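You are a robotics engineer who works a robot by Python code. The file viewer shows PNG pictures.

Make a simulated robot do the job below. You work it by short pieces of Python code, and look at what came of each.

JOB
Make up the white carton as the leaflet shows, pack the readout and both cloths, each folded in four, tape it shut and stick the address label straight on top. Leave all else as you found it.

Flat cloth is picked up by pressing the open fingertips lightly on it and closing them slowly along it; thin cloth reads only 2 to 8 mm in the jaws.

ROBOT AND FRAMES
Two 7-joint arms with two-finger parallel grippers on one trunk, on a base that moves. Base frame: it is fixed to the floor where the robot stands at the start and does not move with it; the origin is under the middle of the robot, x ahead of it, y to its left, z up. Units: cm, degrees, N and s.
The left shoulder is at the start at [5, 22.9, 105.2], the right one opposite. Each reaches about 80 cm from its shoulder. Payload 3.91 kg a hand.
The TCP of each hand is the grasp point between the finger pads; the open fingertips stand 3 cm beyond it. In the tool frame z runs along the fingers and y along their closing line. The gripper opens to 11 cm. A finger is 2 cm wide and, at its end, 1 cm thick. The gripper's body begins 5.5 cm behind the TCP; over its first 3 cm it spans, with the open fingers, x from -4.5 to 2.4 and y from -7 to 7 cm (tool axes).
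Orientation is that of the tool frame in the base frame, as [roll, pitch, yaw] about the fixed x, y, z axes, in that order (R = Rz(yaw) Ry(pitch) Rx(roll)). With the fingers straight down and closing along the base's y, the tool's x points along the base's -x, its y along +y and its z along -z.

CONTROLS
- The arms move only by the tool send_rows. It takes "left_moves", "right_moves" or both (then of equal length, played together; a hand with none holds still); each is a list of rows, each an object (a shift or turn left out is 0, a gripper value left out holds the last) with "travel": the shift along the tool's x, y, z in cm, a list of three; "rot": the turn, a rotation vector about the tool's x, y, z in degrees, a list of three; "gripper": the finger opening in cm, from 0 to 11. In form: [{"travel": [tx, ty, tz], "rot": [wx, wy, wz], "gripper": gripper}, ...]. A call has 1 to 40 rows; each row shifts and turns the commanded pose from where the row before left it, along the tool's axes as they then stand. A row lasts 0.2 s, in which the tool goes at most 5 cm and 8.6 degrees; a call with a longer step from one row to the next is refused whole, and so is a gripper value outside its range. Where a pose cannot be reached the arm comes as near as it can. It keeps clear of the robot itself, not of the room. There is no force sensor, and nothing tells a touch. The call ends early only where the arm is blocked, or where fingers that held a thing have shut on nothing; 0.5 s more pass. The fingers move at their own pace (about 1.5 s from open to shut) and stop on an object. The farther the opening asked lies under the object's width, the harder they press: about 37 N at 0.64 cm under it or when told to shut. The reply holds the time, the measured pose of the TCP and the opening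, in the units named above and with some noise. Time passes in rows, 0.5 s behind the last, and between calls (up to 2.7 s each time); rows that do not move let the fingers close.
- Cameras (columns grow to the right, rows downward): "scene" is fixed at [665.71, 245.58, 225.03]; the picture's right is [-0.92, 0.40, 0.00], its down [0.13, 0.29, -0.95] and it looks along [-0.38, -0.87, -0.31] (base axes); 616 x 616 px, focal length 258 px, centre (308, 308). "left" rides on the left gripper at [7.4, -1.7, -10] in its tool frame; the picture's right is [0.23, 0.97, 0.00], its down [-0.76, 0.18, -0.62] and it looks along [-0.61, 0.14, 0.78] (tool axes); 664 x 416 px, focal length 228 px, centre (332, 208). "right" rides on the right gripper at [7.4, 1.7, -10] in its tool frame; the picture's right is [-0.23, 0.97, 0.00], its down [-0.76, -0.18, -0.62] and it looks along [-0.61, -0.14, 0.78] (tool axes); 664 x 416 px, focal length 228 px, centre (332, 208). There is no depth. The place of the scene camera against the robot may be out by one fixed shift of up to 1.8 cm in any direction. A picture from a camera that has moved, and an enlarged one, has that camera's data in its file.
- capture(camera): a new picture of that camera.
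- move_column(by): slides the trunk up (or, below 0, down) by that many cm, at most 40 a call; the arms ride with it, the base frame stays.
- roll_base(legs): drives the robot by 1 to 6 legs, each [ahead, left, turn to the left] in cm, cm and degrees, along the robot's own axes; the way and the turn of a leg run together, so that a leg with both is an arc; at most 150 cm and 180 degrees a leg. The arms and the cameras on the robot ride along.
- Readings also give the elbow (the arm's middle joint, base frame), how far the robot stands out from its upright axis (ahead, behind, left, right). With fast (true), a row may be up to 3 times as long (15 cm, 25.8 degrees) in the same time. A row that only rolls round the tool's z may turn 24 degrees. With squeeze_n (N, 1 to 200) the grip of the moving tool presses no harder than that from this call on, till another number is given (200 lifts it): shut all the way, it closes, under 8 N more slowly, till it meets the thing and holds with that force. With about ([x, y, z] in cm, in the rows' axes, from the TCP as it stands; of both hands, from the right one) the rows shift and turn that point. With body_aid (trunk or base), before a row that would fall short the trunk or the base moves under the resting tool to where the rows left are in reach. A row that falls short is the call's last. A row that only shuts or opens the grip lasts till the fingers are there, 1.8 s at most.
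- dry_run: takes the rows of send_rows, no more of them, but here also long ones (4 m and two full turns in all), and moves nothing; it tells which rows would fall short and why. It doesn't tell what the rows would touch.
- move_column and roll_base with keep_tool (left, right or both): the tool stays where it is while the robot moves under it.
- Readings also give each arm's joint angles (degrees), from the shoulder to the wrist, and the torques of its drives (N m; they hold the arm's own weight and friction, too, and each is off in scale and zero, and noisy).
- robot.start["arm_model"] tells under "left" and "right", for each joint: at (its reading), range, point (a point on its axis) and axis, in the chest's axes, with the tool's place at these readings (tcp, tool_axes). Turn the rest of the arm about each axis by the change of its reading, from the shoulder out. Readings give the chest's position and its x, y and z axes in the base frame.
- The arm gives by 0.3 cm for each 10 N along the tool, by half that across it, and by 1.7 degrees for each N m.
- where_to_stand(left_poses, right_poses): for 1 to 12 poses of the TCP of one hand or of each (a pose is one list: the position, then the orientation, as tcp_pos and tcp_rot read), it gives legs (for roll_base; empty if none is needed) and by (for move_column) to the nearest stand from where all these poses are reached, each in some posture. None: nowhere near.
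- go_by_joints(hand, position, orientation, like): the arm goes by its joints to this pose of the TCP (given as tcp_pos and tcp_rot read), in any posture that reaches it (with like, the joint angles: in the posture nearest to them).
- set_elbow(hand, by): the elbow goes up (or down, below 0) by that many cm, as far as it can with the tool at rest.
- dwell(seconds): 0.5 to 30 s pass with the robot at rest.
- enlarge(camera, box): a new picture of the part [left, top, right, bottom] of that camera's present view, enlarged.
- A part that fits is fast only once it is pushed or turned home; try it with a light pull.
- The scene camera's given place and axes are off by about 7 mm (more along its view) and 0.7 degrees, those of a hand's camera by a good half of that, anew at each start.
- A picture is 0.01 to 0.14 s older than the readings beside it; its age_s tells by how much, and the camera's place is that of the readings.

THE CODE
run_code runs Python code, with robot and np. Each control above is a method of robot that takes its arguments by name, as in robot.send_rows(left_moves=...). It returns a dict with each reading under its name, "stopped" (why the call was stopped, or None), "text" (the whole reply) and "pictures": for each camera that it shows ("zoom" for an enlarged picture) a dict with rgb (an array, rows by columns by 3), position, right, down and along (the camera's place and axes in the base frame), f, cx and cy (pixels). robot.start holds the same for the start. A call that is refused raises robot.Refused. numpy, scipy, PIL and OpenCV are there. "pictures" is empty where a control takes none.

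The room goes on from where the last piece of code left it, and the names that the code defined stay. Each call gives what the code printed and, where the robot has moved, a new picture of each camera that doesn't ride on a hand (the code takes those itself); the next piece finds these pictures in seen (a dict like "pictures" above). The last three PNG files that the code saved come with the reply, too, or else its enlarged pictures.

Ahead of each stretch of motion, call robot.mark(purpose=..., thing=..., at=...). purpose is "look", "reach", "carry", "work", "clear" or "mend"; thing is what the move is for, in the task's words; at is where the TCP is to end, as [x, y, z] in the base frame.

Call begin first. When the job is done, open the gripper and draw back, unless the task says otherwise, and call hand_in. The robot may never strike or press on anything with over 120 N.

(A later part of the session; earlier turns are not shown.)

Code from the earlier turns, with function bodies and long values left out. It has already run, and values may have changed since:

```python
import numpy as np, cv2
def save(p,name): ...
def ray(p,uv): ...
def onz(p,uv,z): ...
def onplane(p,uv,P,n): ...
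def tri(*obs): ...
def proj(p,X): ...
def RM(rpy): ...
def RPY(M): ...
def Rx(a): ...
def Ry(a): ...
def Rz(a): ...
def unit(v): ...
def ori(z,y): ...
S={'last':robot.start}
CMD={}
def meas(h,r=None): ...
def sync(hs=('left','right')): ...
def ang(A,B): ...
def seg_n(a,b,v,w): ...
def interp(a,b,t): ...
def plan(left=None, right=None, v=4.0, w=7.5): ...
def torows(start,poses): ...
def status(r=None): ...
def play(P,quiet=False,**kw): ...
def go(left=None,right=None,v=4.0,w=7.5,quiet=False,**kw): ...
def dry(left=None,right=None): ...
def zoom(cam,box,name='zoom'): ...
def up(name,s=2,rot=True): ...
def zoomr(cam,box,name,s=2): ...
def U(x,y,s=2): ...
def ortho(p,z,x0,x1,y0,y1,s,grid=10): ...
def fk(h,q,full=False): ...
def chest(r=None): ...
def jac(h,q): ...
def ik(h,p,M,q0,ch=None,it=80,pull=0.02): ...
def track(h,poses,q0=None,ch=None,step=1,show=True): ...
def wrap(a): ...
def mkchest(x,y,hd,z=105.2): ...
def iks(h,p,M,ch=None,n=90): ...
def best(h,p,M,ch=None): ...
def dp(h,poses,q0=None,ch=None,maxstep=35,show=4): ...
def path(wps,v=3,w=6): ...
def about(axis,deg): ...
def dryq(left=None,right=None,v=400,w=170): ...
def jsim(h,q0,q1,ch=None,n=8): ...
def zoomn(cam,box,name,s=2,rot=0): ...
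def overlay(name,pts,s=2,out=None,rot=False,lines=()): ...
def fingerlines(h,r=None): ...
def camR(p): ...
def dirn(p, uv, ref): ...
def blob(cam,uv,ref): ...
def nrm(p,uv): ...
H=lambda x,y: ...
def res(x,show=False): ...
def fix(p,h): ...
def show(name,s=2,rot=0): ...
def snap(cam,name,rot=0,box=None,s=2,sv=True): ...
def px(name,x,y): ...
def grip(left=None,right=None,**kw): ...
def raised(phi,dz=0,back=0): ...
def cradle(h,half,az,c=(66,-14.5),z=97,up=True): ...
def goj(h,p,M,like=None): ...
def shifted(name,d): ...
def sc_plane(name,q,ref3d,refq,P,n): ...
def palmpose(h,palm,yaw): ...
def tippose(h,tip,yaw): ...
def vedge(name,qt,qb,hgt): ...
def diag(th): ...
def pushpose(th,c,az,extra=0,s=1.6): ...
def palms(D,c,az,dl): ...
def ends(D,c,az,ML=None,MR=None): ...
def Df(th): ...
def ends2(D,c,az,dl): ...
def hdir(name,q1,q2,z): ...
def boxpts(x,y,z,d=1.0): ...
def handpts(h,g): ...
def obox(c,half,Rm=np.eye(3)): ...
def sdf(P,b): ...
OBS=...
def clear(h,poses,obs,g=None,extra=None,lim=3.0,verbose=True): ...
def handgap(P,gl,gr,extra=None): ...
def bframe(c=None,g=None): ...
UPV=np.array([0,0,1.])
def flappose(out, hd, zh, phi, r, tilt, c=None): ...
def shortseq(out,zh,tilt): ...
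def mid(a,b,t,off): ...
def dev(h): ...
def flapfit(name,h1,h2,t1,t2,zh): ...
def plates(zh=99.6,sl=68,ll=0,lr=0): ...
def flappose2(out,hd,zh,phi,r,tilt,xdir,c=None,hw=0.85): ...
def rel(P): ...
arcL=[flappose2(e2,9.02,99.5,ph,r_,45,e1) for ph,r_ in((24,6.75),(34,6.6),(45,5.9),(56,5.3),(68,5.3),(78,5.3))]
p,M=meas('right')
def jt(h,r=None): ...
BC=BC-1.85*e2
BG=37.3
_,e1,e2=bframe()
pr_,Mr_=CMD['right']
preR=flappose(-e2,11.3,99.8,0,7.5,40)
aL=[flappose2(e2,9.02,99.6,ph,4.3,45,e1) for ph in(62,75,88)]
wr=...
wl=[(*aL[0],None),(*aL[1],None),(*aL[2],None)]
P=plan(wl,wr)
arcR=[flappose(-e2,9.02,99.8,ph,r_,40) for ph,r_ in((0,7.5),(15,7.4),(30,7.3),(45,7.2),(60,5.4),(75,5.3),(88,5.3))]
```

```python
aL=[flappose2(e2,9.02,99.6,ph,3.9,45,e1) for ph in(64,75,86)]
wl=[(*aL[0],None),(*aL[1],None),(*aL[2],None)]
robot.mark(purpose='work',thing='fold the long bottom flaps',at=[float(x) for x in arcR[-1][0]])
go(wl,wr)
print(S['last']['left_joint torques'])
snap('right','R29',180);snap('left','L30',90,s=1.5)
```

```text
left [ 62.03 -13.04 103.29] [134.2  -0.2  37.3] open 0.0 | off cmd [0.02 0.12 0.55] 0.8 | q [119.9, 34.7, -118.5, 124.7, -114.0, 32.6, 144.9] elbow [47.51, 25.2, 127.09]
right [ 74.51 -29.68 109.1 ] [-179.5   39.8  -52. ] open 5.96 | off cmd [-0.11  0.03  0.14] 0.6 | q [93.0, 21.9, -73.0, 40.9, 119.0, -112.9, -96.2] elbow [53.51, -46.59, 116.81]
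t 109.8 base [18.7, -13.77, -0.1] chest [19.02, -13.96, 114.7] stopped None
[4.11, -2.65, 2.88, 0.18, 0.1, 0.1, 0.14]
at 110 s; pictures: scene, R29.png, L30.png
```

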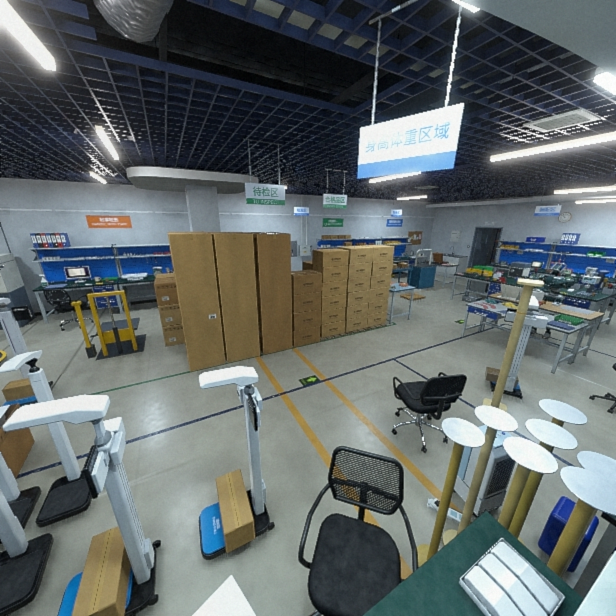

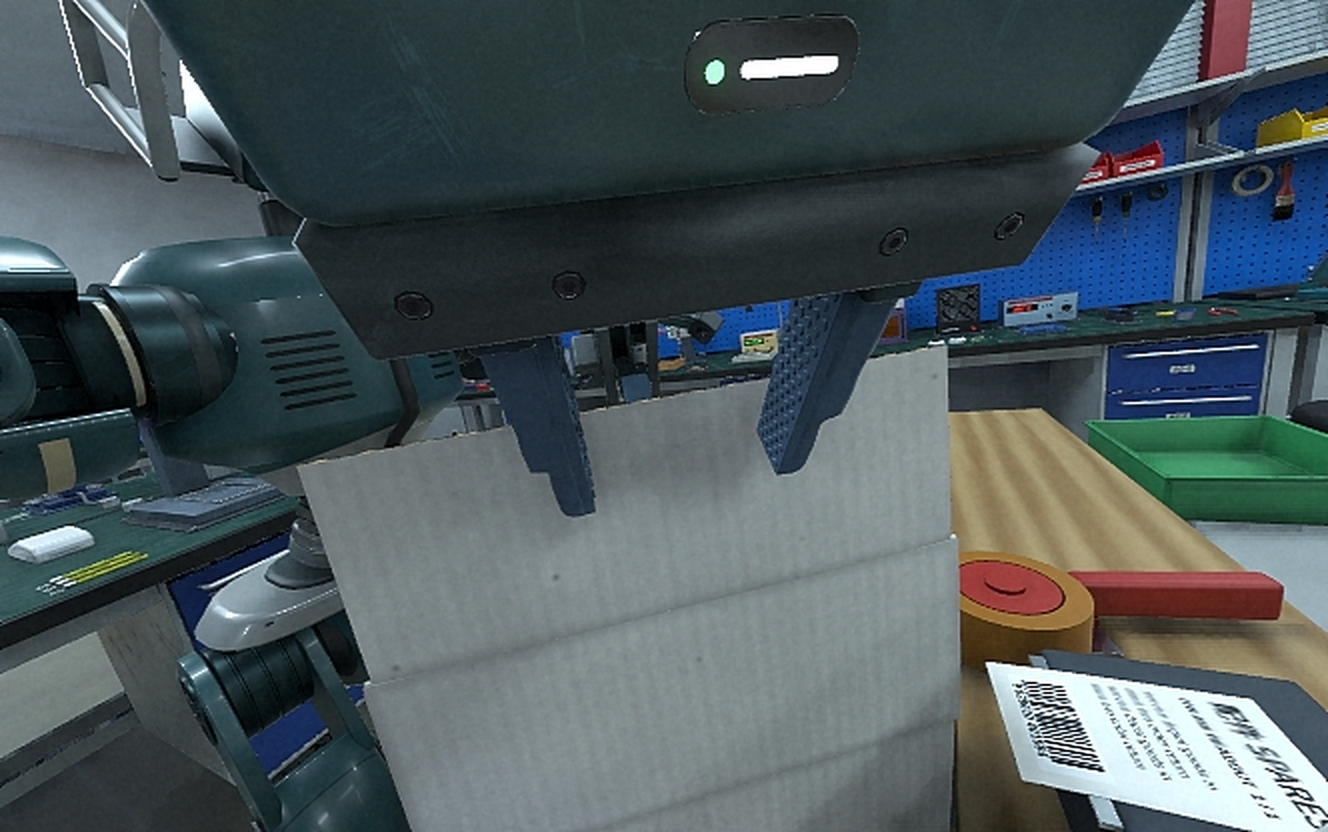

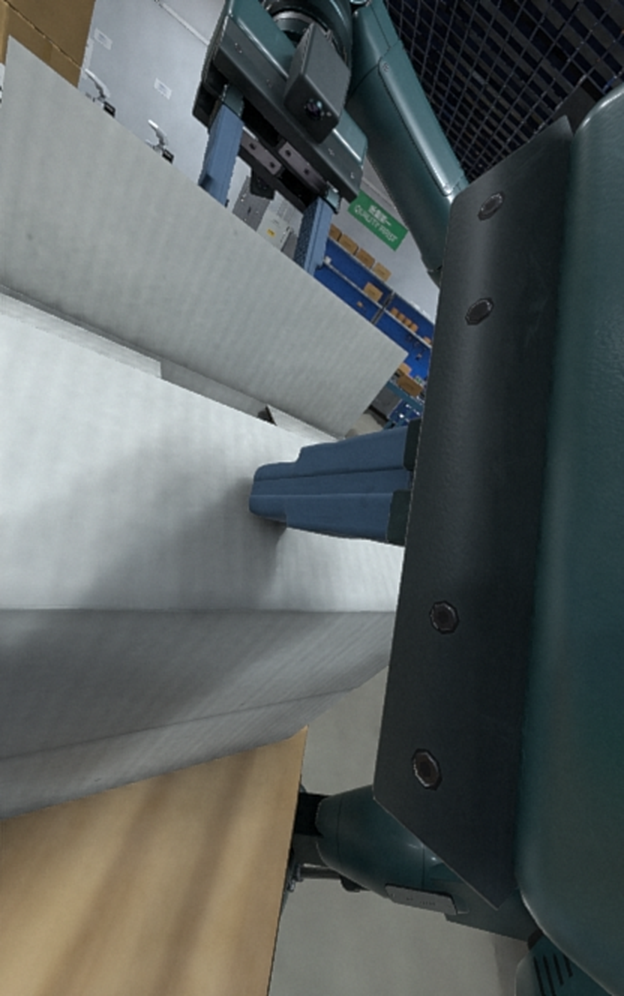

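```python
print([rel(x) for x in vedge('R29',(299,466),(369,683),9.1)],[rel(x) for x in vedge('R29',(945,346),(951,537),9.1)])
a=rel(onz(*px('R29',366,685),99.9));b=rel(onz(*px('R29',957,536),99.9));print(a,b)
print('L hinge',rel(onz(*px('L30',0,609),99.6)),rel(onz(*px('L30',395,611),99.6)))
```

```text
[array([-13.09,  -9.35, 108.48]), array([-13.09,  -9.35,  99.38])] [array([ 12.79,  -9.06, 108.96]), array([12.95, -9.2 , 99.86])]
[-12.72 -10.15  99.9 ] [13.2  -9.28 99.9 ]
L hinge [ 7.66  9.05 99.6 ] [-6.39  8.86 99.6 ]
at 110 s; pictures: none, as the robot has not moved
```

```python
arcR=[flappose(-e2,9.12,99.7,ph,r_,40) for ph,r_ in((0,7.6),(12,7.5),(24,7.4),(36,7.35),(48,7.3),(60,5.4),(72,5.3),(82,5.3),(90,5.3))]
go(None,[(*q,None,1.0) for q in arcR[:5]])
snap('right','R30',180)
go(None,[(*q,None,1.0) for q in arcR[5:]])
print(S['last']['left_joint torques'],S['last']['right_joint torques'])
snap('right','R31',180);snap('left','L31',90,s=1.5)
```

```text
left [ 61.99 -12.98 103.09] [134.7  -0.3  37.4] open 0.0 | off cmd [-0.02  0.18  0.35] 0.4 | q [119.7, 34.5, -118.7, 124.7, -114.0, 32.8, 144.9] elbow [47.5, 25.1, 127.1]
right [ 69.92 -23.77 106.75] [-179.2   40.   -52.2] open 5.94 | off cmd [-0.06 -0.14  0.4 ] 0.6 | q [87.9, 27.2, -72.7, 64.8, 122.1, -100.8, -82.1] elbow [52.62, -49.3, 114.4]
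t 112.4 base [18.7, -13.77, -0.1] chest [19.0, -13.95, 114.79] stopped None
left [ 62.01 -13.   103.08] [134.7  -0.3  37.4] open 0.0 | off cmd [0.   0.16 0.34] 0.4 | q [119.7, 34.5, -118.6, 124.7, -114.1, 32.8, 145.0] elbow [47.6, 25.08, 127.08]
right [ 68.97 -22.49 103.29] [-179.1   39.9  -52. ] open 5.92 | off cmd [-0.09 -0.06  0.5 ] 0.7 | q [83.9, 27.8, -73.0, 69.2, 120.0, -96.6, -81.6] elbow [52.31, -49.6, 112.29]
t 114.0 base [18.7, -13.77, -0.1] chest [18.98, -13.95, 114.79] stopped None
[5.42, -2.77, 4.64, -0.05, -0.26, -0.68, 0.18] [12.01, -0.6, 3.01, 1.38, 0.02, 0.39, -0.06]
at 114 s; pictures: scene, R30.png, R31.png, L31.png
```

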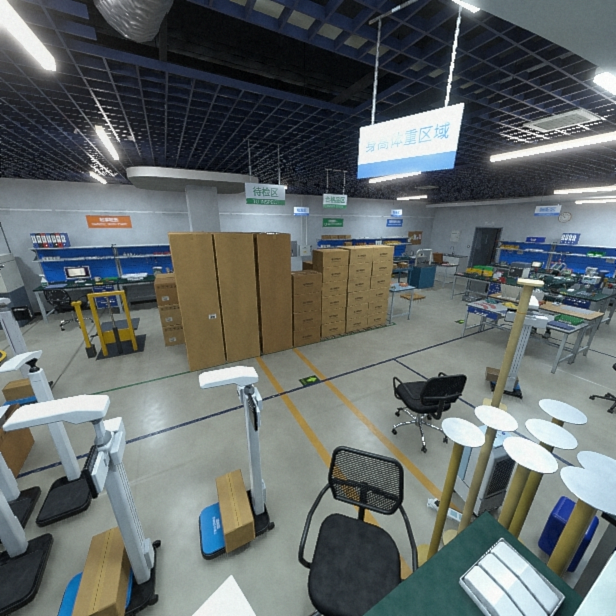

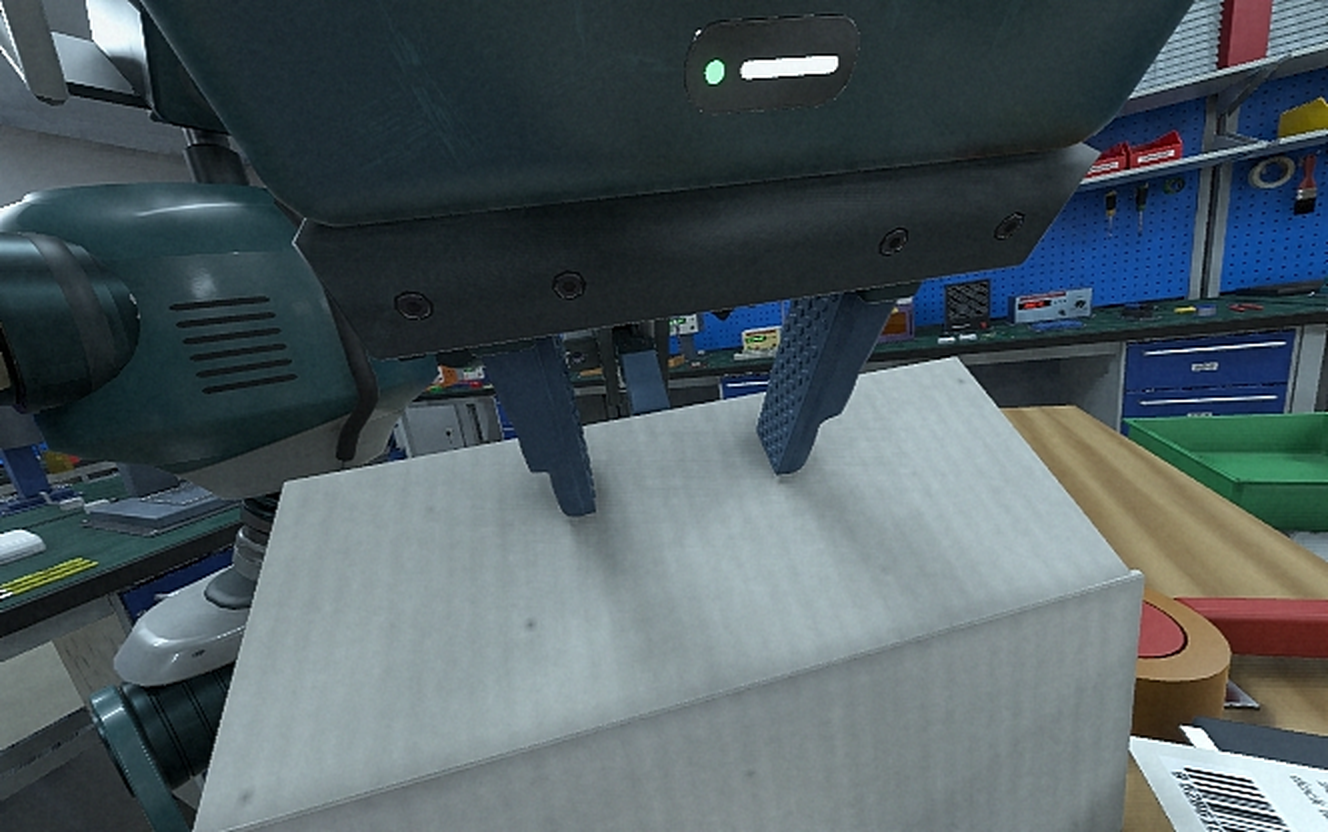

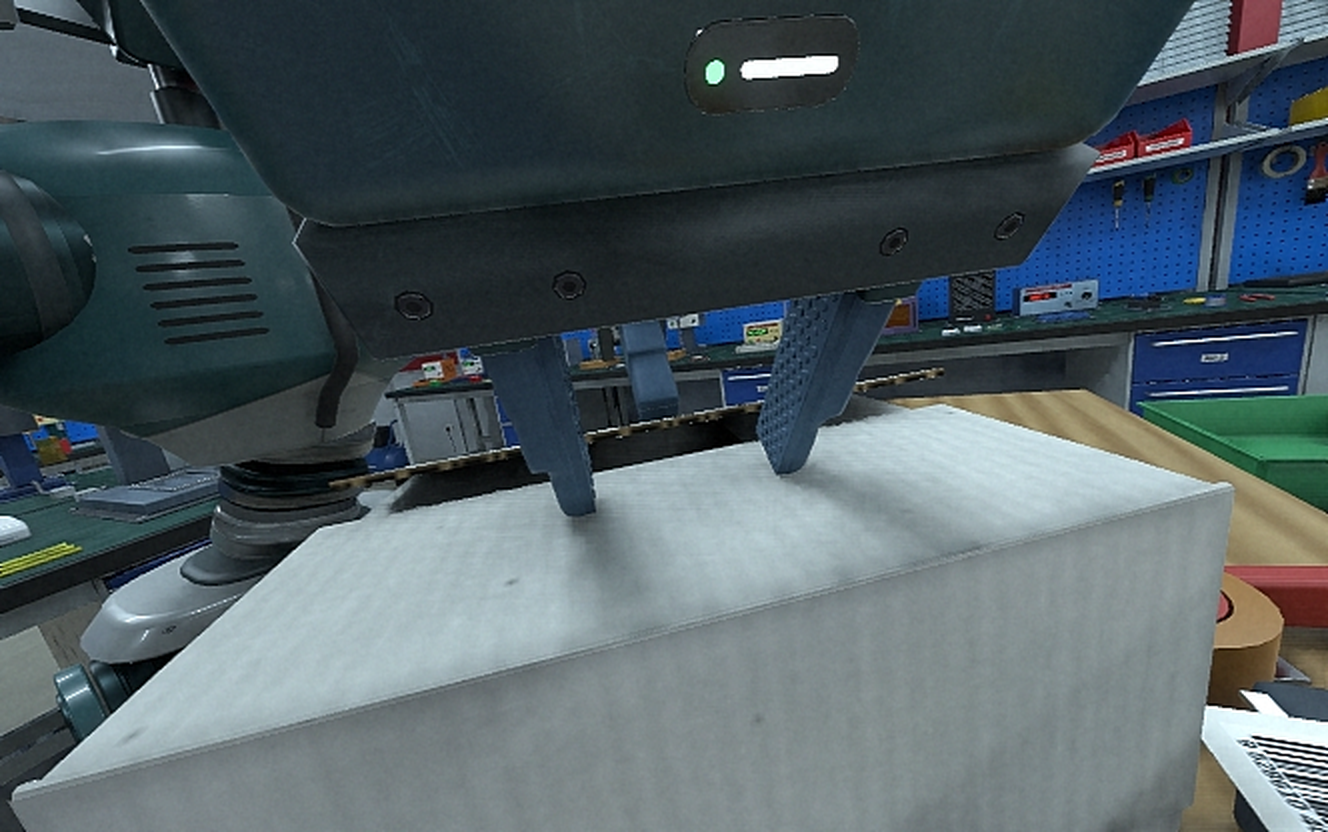

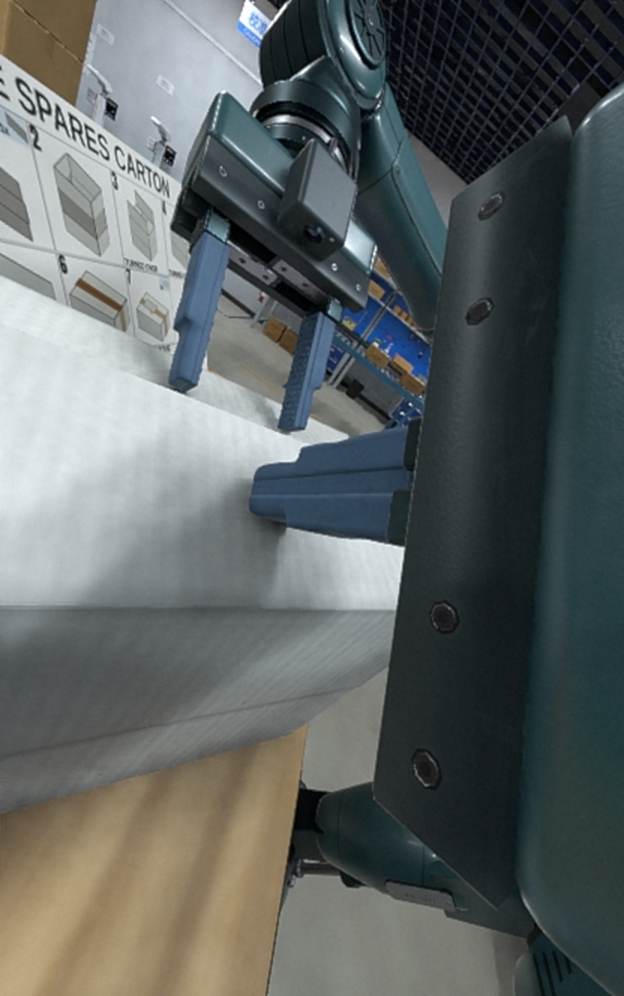

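```python
for dl,dr in((0.8,0.35),(0.4,0.4)):
    go([(CMD['left'][0]-[0,0,dl],None,None,0.5)],[(CMD['right'][0]-[0,0,dr],None,None,0.5)],quiet=True)
    print(meas('left')[0],dev('left'),meas('right')[0],dev('right'),S['last']['left_joint torques'],S['last']['right_joint torques'])
snap('right','R32',180);snap('scene','S7',0,box=[520,285,560,320],s=1.8)
```

```text
[ 62.05 -13.06 102.37] [0.04 0.1  0.43] [ 68.92 -22.44 102.96] [-0.14 -0.01  0.52] [4.54, -2.14, 3.8, 1.07, 0.02, -0.32, 0.2] [11.98, 0.3, 3.27, 1.92, 0.0, 0.14, -0.03]
[ 62.05 -13.08 102.18] [0.04 0.08 0.64] [ 68.92 -22.46 102.91] [-0.14 -0.03  0.87] [3.64, -2.3, 2.63, 1.27, 0.48, -0.06, 0.2] [9.36, 0.0, 0.71, 0.94, -1.0, 0.08, -0.07]
at 115 s; pictures: scene, R32.png, S7.png
```

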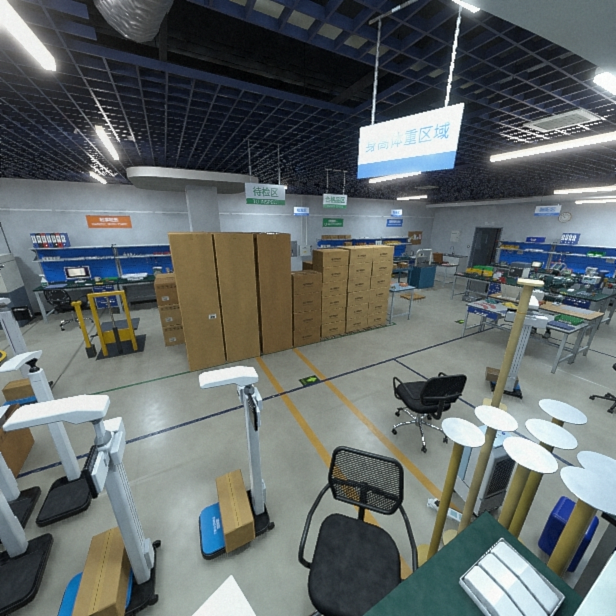

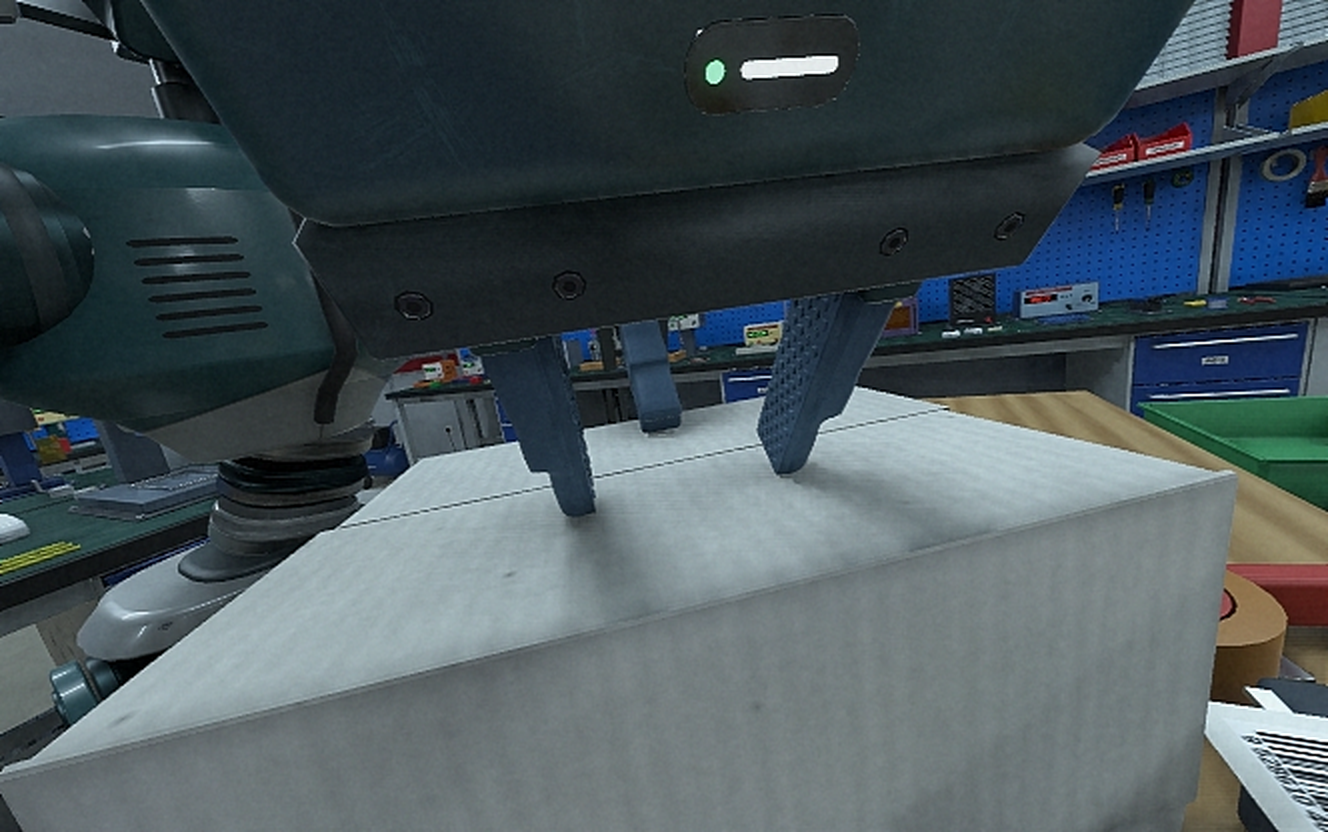

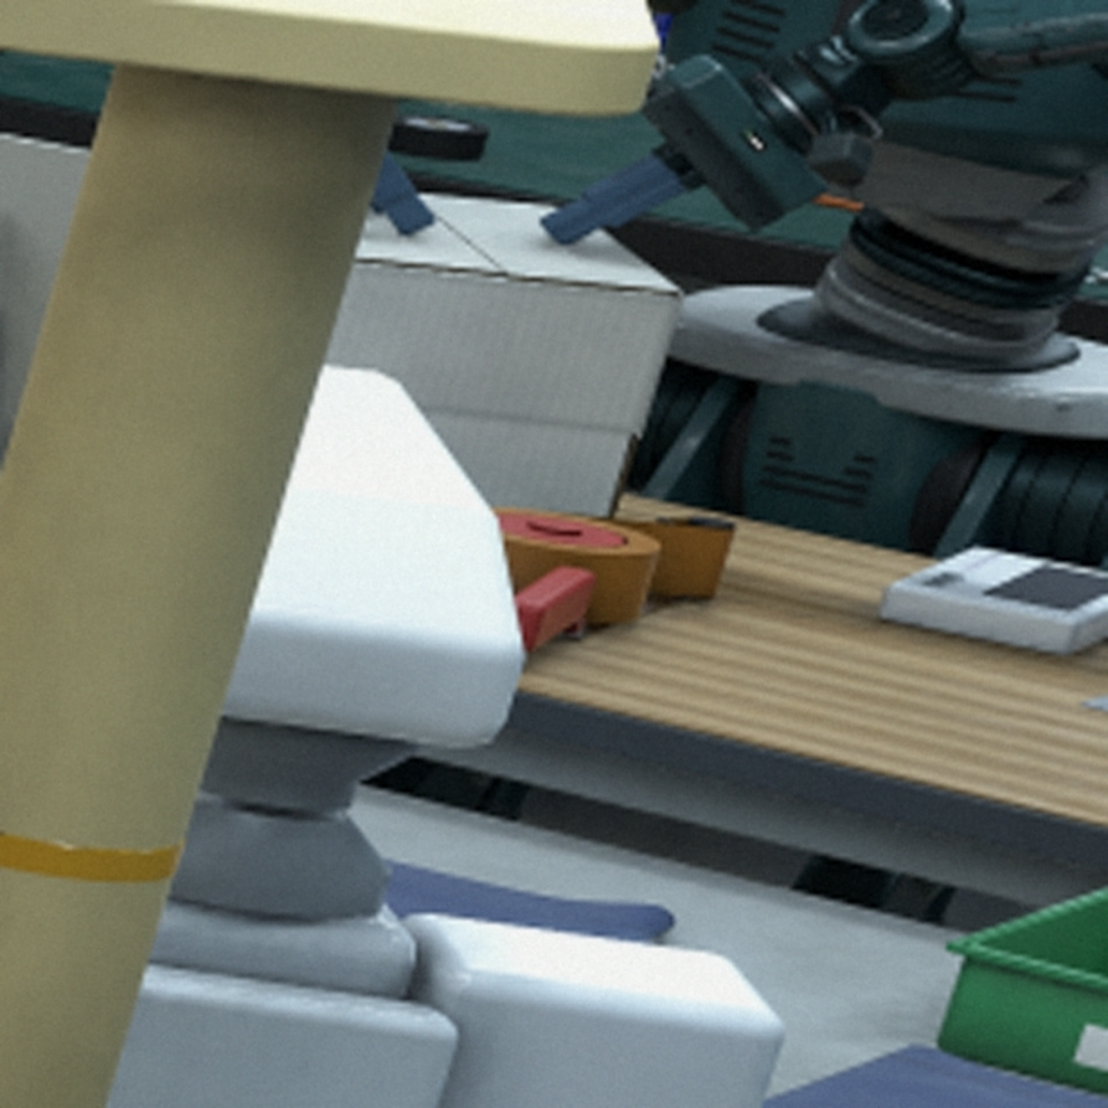

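```python
ch0=np.array([19.08,-13.96,105.2])
print('guard low left',tri(px('R8',280,500),px('R11',308,497),px('R9',218,458),px('R14',198,396))[0]-ch0)
print('guard front',tri(px('R8',374,402),px('R11',396,405),px('R9',333,352))[0]-ch0)
print('lens',tri(px('R8',247,431),px('R11',277,432),px('R9',173,369),px('R14',153,283))[0]-ch0)
for nm,q in(('L8',(1120,290)),('L12',(1072,275)),('L6',(976,300)),('R8',(272,545))):
    print('chest front',onplane(*px(nm,*q),ch0,[0,1,0])-ch0)
print('waist',onplane(*px('L8',1060,478),ch0,[0,1,0])-ch0)
# gun model: coordinates (u,v,w) from the roller's middle
GU=13.3;G0=np.array([74.45,2.95,83.6]);gu=Rz(GU)@[1,0,0];gv=Rz(GU)@[0,-1,0]
GA0=np.stack([gu,gv,UPV],1)   # left-handed triple, only used for points
def cyl(c,r,w0,w1,n=24): return np.array([[c[0]+r*np.cos(a),c[1]+r*np.sin(a),w] for a in np.linspace(0,2*np.pi,n,endpoint=False) for w in np.linspace(w0,w1,4)])
GUNP={'roller':cyl((0,0),1.17,-2.5,2.6),'roll':cyl((10.5,5.9),5.3,-2.5,2.6,48),'blade':np.array([[1.16,2.48,w] for w in np.linspace(-2.5,2.6,4)]),
      'plate':np.array([[a,b,-2.8] for a,b in((2.3,2.77),(3.5,3.85),(5.5,5.6),(3.6,0.37),(8.7,1),(18,1.8))]),'handle':boxpts((16.6,29),(2.3,4.3),(-1.7,1.7),2)}
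TAU=27;GRIP=np.array([20.3,3.3,0.7])
def toolfromgun(Cr,u,v,w):
    z=np.sin(np.radians(TAU))*u-np.cos(np.radians(TAU))*w;x=np.cos(np.radians(TAU))*u+np.sin(np.radians(TAU))*w
    return Cr+GRIP[0]*u+GRIP[1]*v+GRIP[2]*w,np.stack([x,np.cross(z,x),z],1)
pg,Mg=toolfromgun(G0,gu,gv,UPV);print(pg,RPY(Mg))
GUNT={k:((G0+P@GA0.T)-pg)@Mg for k,P in GUNP.items()}
def gunpose(s,z,psi,lat=0,c=None,g=None):
    c_,a,b=bframe(c,g);sp,cp=np.sin(np.radians(psi)),np.cos(np.radians(psi))
    return toolfromgun(c_+s*a+lat*b+z*UPV,a*sp+UPV*cp,-a*cp+UPV*sp,b)
def standfor(X,Y,grel,z,c=None,g=None):
    c_,a,b=bframe(c,g);hd=(BG if g is None else g)-grel;p=c_-Rz(hd)@[X,Y,0];return mkchest(p[0],p[1],hd,z)
ZT=99.6
def tapepath(zt,p0=-15,p1=48):
    return [gunpose(-14.3,zt-5.5,p0),gunpose(-14.3,zt,p0),gunpose(-13,zt+1.2,0),gunpose(-2,zt+1.2,10),gunpose(8,zt+1.2,40),gunpose(13.2,zt+1.2,p1),gunpose(14.3,zt,p1),gunpose(14.3,zt-5.5,p1),gunpose(14.3,zt-5.5,p1-20)]
MS=ori([0,0,-1],e2);MS=MS if MS[:,0]@e1>0 else MS@Rz(180)
for X,Y,gr,z in((48,0,20,110),(50,0,20,108),(50,-3,22,108),(51,-5,20,108),(48,0,30,108)):
    ch=standfor(X,Y,gr,z);print('---',X,Y,gr,z,ch[0])
    dp('left',path(tapepath(ZT)),None,ch,show=9);best('right',BC+6*e1+UPV*103,MS,ch)
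```

```text
guard low left [10.11  7.69 14.23]
guard front [19.75  4.37 22.85]
lens [11.53 -0.78 16.88]
chest front [21.62  0.   -6.73]
chest front [17.03  0.   -8.53]
chest front [16.56 -0.   -8.8 ]
chest front [16.71  0.    4.16]
waist [ 13.71   0.   -20.27]
[94.96  4.41 84.3 ] [180.  -27.   13.3]
--- 48 0 20 110 [ 20.22 -32.74 110.  ]
left no posture at 1 [ 47.5 -31.7 115.6]
right [ 70.8 -14.8 103. ] 
  q6+1 n=26 margin 23 q=[ 110.   -0. -101.   55.  -67.   92.   33.] elbow=[ 59. -42. 120.] ez[110,127]
  q6-1 n=26 margin 23 q=[ 110.   -0. -101.   55.  113.  -92. -147.] elbow=[ 59. -42. 120.] ez[110,127]
--- 50 0 20 108 [ 18.31 -33.33 108.  ]
left way found, least margin 2
   0 [ 48. -32. 113.] [  24.    9.  -42.  141. -133.   30.  -19.] [28. -2. 80.] 3
   9 [ 62. -21. 121.] [  41.   -2.  -15.  118. -115.   45.   -8.] [38. -5. 86.] 21
   18 [ 82.  -5. 118.] [ 62.   3.  -7.  66. -93.  43. -10.] [43. -0. 95.] 26
   27 [ 82.  -5. 114.] [ 59.  -3.   3.  60. -86.  52. -41.] [43. -3. 94.] 20
right [ 70.8 -14.8 103. ] 
  q6+1 n=26 margin 19 q=[ 109.   -4. -100.   43.  -68.   96.   27.] elbow=[ 56. -41. 118.] ez[111,124]
  q6-1 n=26 margin 19 q=[ 109.   -4. -100.   43.  112.  -96. -153.] elbow=[ 56. -41. 118.] ez[111,124]
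--- 50 -3 22 108 [ 17.03 -28.76 108.  ]
left way found, least margin 7
   0 [ 48. -32. 113.] [  28.    5.  -50.  137. -150.   28.   -8.] [30. -0. 81.] 7
   9 [ 62. -21. 121.] [  42.   -4.  -21.  117. -124.   41.   -4.] [38. -2. 86.] 19
   18 [ 82.  -5. 118.] [ 61.   2. -10.  68. -96.  37.  -6.] [43.  3. 95.] 25
   27 [ 82.  -5. 114.] [ 57.  -4.  -0.  63. -87.  47. -40.] [42. -0. 93.] 19
right [ 70.8 -14.8 103. ] 
  q6+1 n=25 margin 23 q=[ 115.    0. -111.   50.  -58.   91.   24.] elbow=[ 55. -40. 120.] ez[110,125]
  q6-1 n=25 margin 18 q=[ 110.    1. -100.   50.  111.  -96. -154.] elbow=[ 56. -41. 118.] ez[110,125]
--- 51 -5 20 108 [ 15.87 -28.86 108.  ]
left way found, least margin 10
   0 [ 48. -32. 113.] [  32.    6.  -51.  133. -148.   25.   -6.] [30.  1. 82.] 11
   9 [ 62. -21. 121.] [  45.   -3.  -24.  112. -120.   37.   -6.] [36. -1. 87.] 20
   18 [ 82.  -5. 118.] [ 65.   0. -14.  60. -89.  36. -13.] [41.  3. 97.] 23
   27 [ 82.  -5. 114.] [ 61.  -5.  -3.  54. -81.  46. -46.] [41.  0. 95.] 18
right [ 70.8 -14.8 103. ] 
  q6+1 n=24 margin 24 q=[ 116.    1. -117.   49.  -54.   90.   22.] elbow=[ 54. -40. 121.] ez[110,125]
  q6-1 n=24 margin 18 q=[ 109.    4.  -98.   49.  109.  -97. -154.] elbow=[ 56. -40. 118.] ez[110,125]
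--- 48 0 30 108 [ 18.43 -24.56 108.  ]
left way found, least margin 3
   0 [ 48. -32. 113.] [ 141.   -5. -131.  140.  -31.  -97.  -35.] [ 41.  -3. 131.] 4
   9 [ 62. -21. 121.] [ 135.   31. -129.  126.  -44.  -59.  -10.] [ 39.  16. 127.] 18
   18 [ 82.  -5. 118.] [ 119.   35. -128.   86.  -68.  -36.   50.] [ 42.  18. 119.] 19
   27 [ 82.  -5. 114.] [ 111.   34. -128.   81.  -80.  -46.   43.] [ 43.  18. 116.] 19
right [ 70.8 -14.8 103. ] 
  q6+1 n=25 margin 21 q=[ 113.   -2. -103.   53.  -64.   93.   23.] elbow=[ 54. -40. 119.] ez[110,126]
  q6-1 n=24 margin 17 q=[ 107.   -2.  -93.   53.  106.  -98. -155.] elbow=[ 55. -40. 117.] ez[110,126]
at 115 s; pictures: none, as the robot has not moved
```

```python
relL=[flappose2(e2,9.02,99.5,ph,3.9,45,e1) for ph in(80,65,50,38)]
relR=[flappose(-e2,9.12,99.8,ph,r_,40) for ph,r_ in((80,5.3),(65,5.3),(50,5.5),(38,7.0))]
preG=(pg+np.array([-6,-2,0])-10*Mg[:,2]+[0,0,3],Mg)
park=(np.array([56,-46,117.]),interp(CMD['right'],(0,MS),0.0)[1])
wl=[(*q,None,1.2) for q in relL];wr=[(*q,None,1.2) for q in relR]
wl+=[(relL[-1][0]+3*e2+[0,0,2],None,None)];wr+=[(relR[-1][0]-2.5*e2+[0,0,2],None,None)]
robot.mark(purpose='clear',thing='long bottom flaps',at=[float(x) for x in wr[-1][0]])
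go(wl,wr)
snap('right','R33',180);snap('left','L32',90,s=1.5);snap('scene','S8',0,box=[520,285,560,320],s=1.5)
```

```text
left [ 58.66  -8.73 106.51] [134.9   0.   37.2] open 0.0 | off cmd [-0.02  0.07  0.02] 0.1 | q [128.3, 45.4, -119.2, 133.3, -102.6, 34.8, 135.6] elbow [42.71, 29.79, 128.19]
right [ 72.09 -26.54 109.26] [-179.6   39.9  -52.2] open 5.96 | off cmd [-0.09 -0.02  0.2 ] 0.4 | q [91.3, 25.0, -71.9, 54.4, 121.6, -107.7, -86.9] elbow [52.98, -48.2, 116.0]
t 117.7 base [18.7, -13.77, -0.1] chest [19.08, -13.96, 114.71] stopped None
at 118 s; pictures: scene, R33.png, L32.png, S8.png
```

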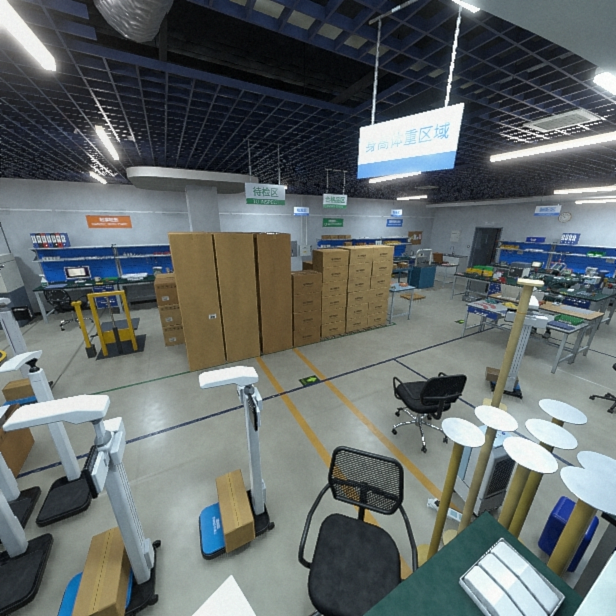

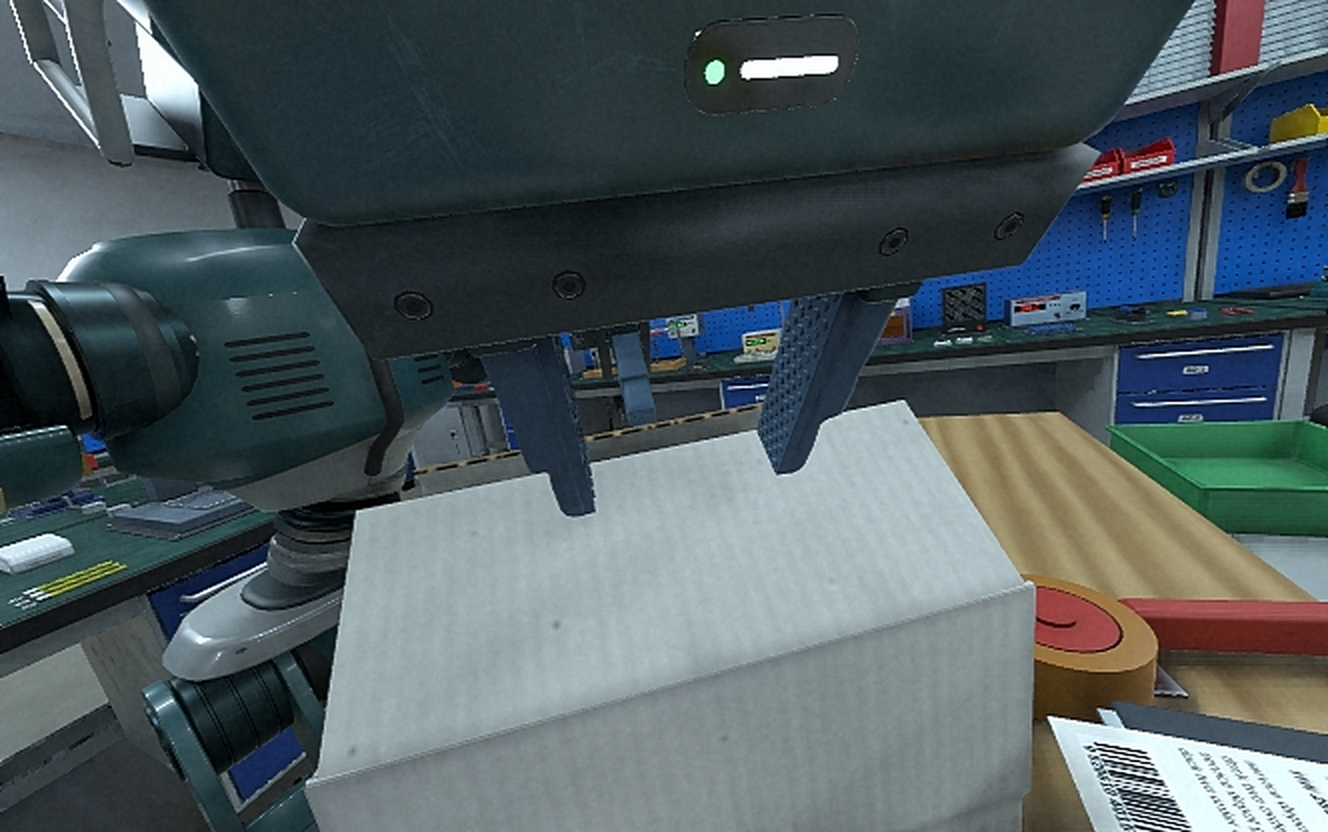

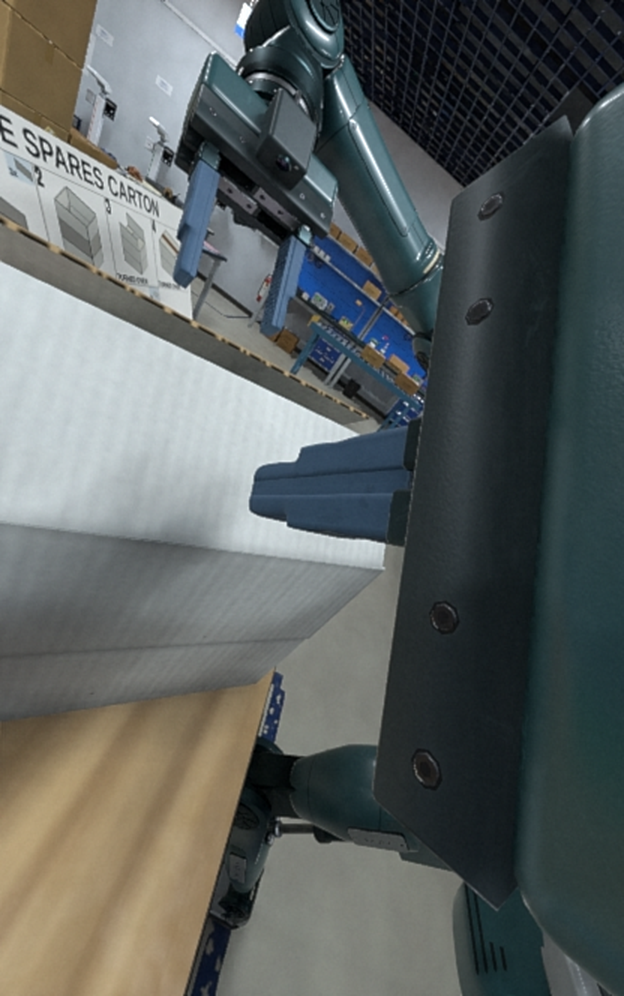

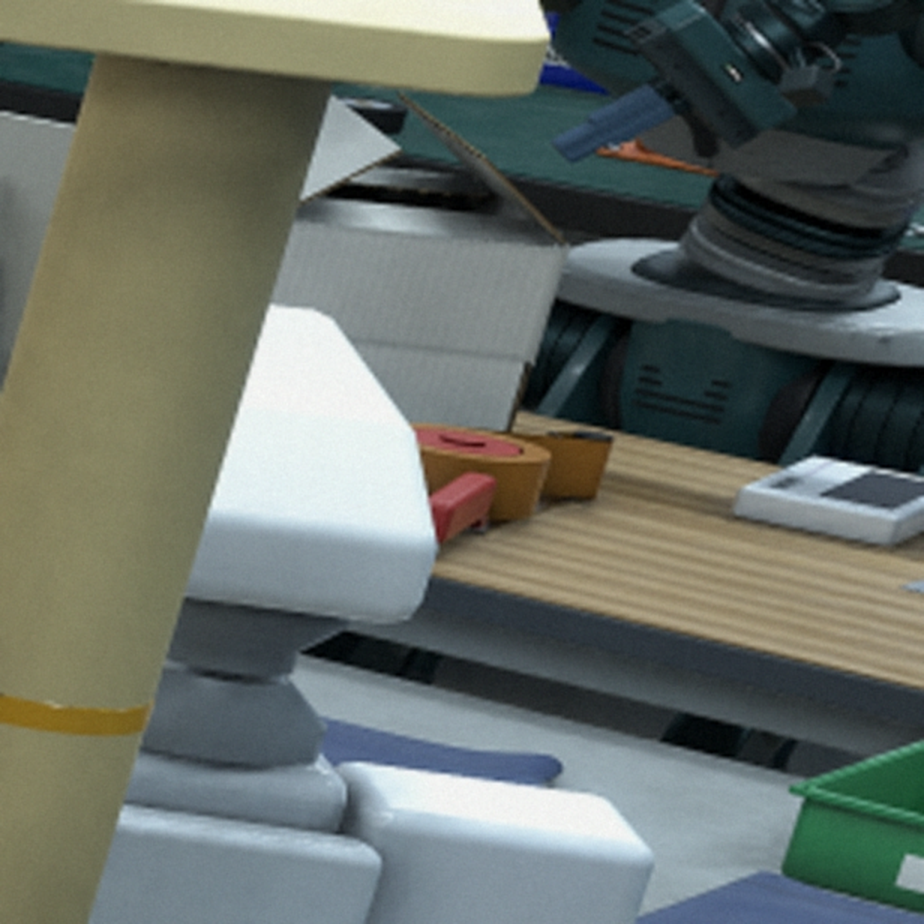

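```python
flapfit('R33',(313,780),(1024,584),(356,511),(905,400),99.9)
print(rel(onz(*px('R33',313,780),99.9)),rel(onz(*px('R33',1024,584),99.9)))
print('L hinge',rel(onz(*px('L32',0,522),99.5)),rel(onz(*px('L32',384,568),99.5)))
def tent(phi=48): return plates(99.7,88,phi,phi)
park=(np.array([58,-45,119.]),interp(CMD['right'],(CMD['right'][0],Rz(-20)@MS),0.5)[1])
wl=[(CMD['left'][0]+[6,9,2],interp(CMD['left'],preG,0.4)[1],5.0),(*preG,None)];wr=[(CMD['right'][0]+[-3,-9,7],interp(CMD['right'],park,0.5)[1],None),(*park,None)]
P=plan(wl,wr)
for h in P: clear(h,P[h],dict(OBS,**tent()))
print(preG[0]);dryq(wl,wr)
ch=mkchest(25,-12,0,114.7);best('left',pg,Mg,ch)
clear('left',[(pg,Mg)],{'roll':obox([86,-0.4,83.7],[5.3,5.3,2.7],Rz(13.3)),'table':OBS['table'],'label':OBS['labelblock']},g=5)
```

```text
R33 hinge [ 61.87 -33.95  99.9 ] [ 81.73 -18.01  99.9 ] w 25.46 len 8.93 angle 45.1 hinge dir 38.8 flap dir 125.4
[-12.7   -9.79  99.9 ] [12.75 -9.14 99.9 ]
L hinge [ 8.36  9.14 99.5 ] [-13.22   8.7   99.5 ]
left clearance {('finger', 'lL'): (2.0, 4), ('body', 'lL'): (0.7, 6)} of 9
right clearance all > 3 of 9
[84.55  1.36 96.21]
DRY: every row is in reach
left [95.   4.4 84.3] 
  q6+1 n=43 margin 34 q=[  77.   11.  -91.   39. -116.   59.   50.] elbow=[ 60.  15. 108.] ez[100,115]
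  q6-1 n=52 margin 34 q=[  77.   11.  -91.   39.   64.  -59. -130.] elbow=[ 60.  15. 108.] ez[100,115]
left clearance {('finger', 'roll'): (2.1, 0), ('finger', 'table'): (0.4, 0), ('body', 'roll'): (0.8, 0)} of 1
at 118 s; pictures: scene
```

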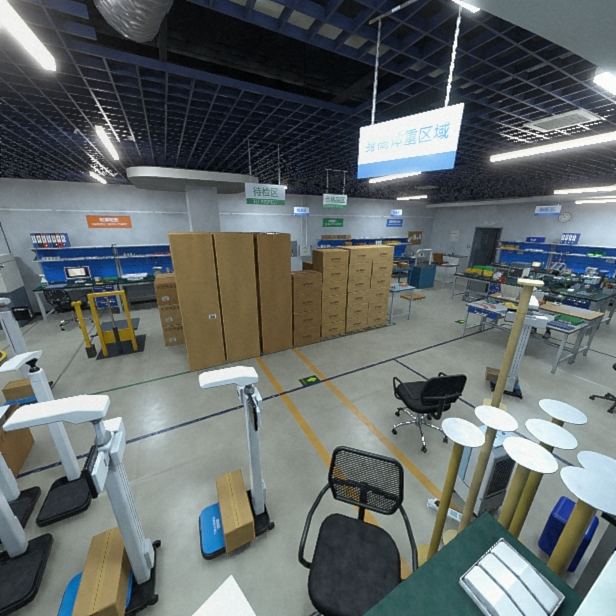

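```python
preG=(np.array([85.0,4.0,99.0]),Mg)
wl=[(CMD['left'][0]+[6,12,3],interp(CMD['left'],preG,0.4)[1],5.0),(*preG,None)]
P=plan(wl,wr)
for h in P: clear(h,P[h],dict(OBS,**tent()))
robot.mark(purpose='reach',thing='tape gun',at=[float(x) for x in pg])
play(P)
def roll(legs,**kw):
    r=robot.roll_base(legs=[[float(x) for x in l] for l in legs],**kw);S['last']=r;sync();status();return r
roll([[6,0.5,0]])
snap('left','L33',0)
```

```text
left clearance all > 3 of 10
right clearance all > 3 of 10
left [85.03  4.12 98.97] [-179.7  -27.    13.2] open 5.04 | off cmd [ 0.03  0.12 -0.03] 0.3 | q [109.7, 19.9, -124.9, 66.9, -85.4, 58.0, 60.4] elbow [52.39, 18.01, 123.51]
right [ 57.91 -45.   119.07] [-172.9   19.8  -15.2] open 5.96 | off cmd [-0.09  0.    0.07] 0.3 | q [133.6, 56.7, -110.3, 87.7, 133.8, -115.1, -125.4] elbow [38.1, -61.72, 126.89]
t 120.2 base [18.7, -13.77, -0.1] chest [19.07, -13.94, 114.62] stopped None
left [90.86  4.54 99.1 ] [-179.7  -27.2   13.2] open 5.04 | off cmd [0. 0. 0.] 0.0 | q [109.8, 20.0, -125.0, 67.2, -85.6, 57.9, 60.7] elbow [58.29, 18.48, 123.6]
right [ 63.81 -44.53 119.07] [-172.9   19.8  -15.3] open 5.96 | off cmd [0. 0. 0.] 0.0 | q [133.6, 56.7, -110.3, 87.6, 133.8, -115.2, -125.3] elbow [44.0, -61.22, 126.92]
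t 121.6 base [24.92, -13.44, 0.2] chest [24.95, -13.47, 114.62] stopped None
at 122 s; pictures: scene, L33.png
```

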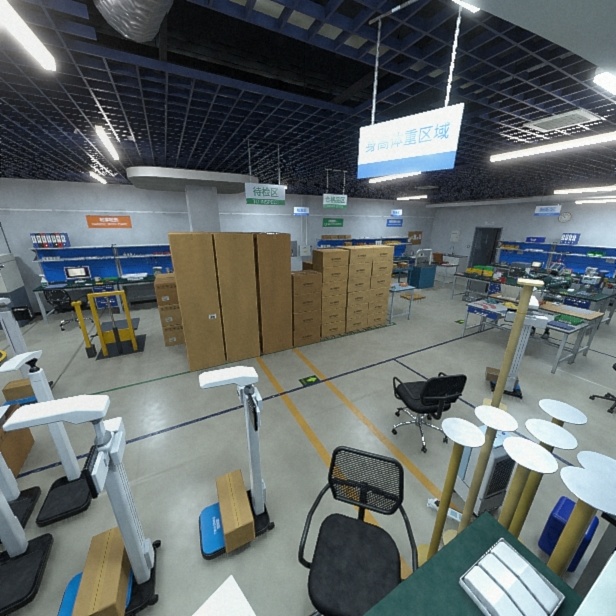

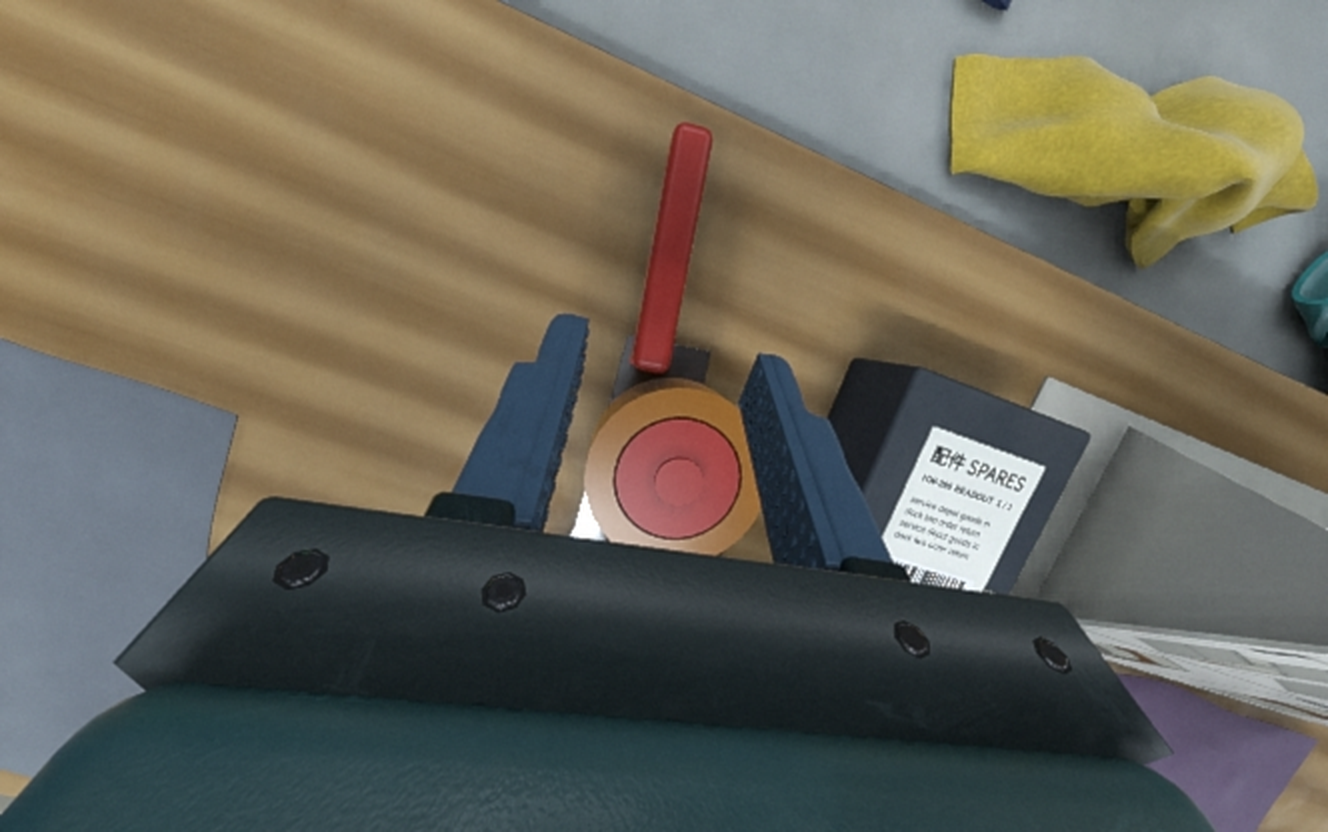

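```python
snap('left','L33z',0,box=[280,50,420,280],s=2)
print('hub',tri(px('L33',678,481),px('gL',744,385),px('L13',298,329)),onz(*px('L33',678,481),86.65))
a=onz(*px('L33',694,125),85.2);b=onz(*px('L33',651,372),85.2);print(a,b,np.degrees(np.arctan2(*(a-b)[1::-1])))
print(tri(px('L33',694,126),px('gL',659,35)),tri(px('L33',651,371),px('gL',664,262)))
```

```text
hub (array([86.15, -0.16, 86.03]), [0.28, 0.31, 0.04]) [86.2   0.27 86.65]
[103.44   7.14  85.2 ] [91.05  3.99 85.2 ] 14.271508258287104
(array([103.53,   6.79,  85.16]), [0.34, 0.34]) (array([91.19,  3.8 , 85.43]), [0.25, 0.25])
at 122 s; pictures: L33z.png
```

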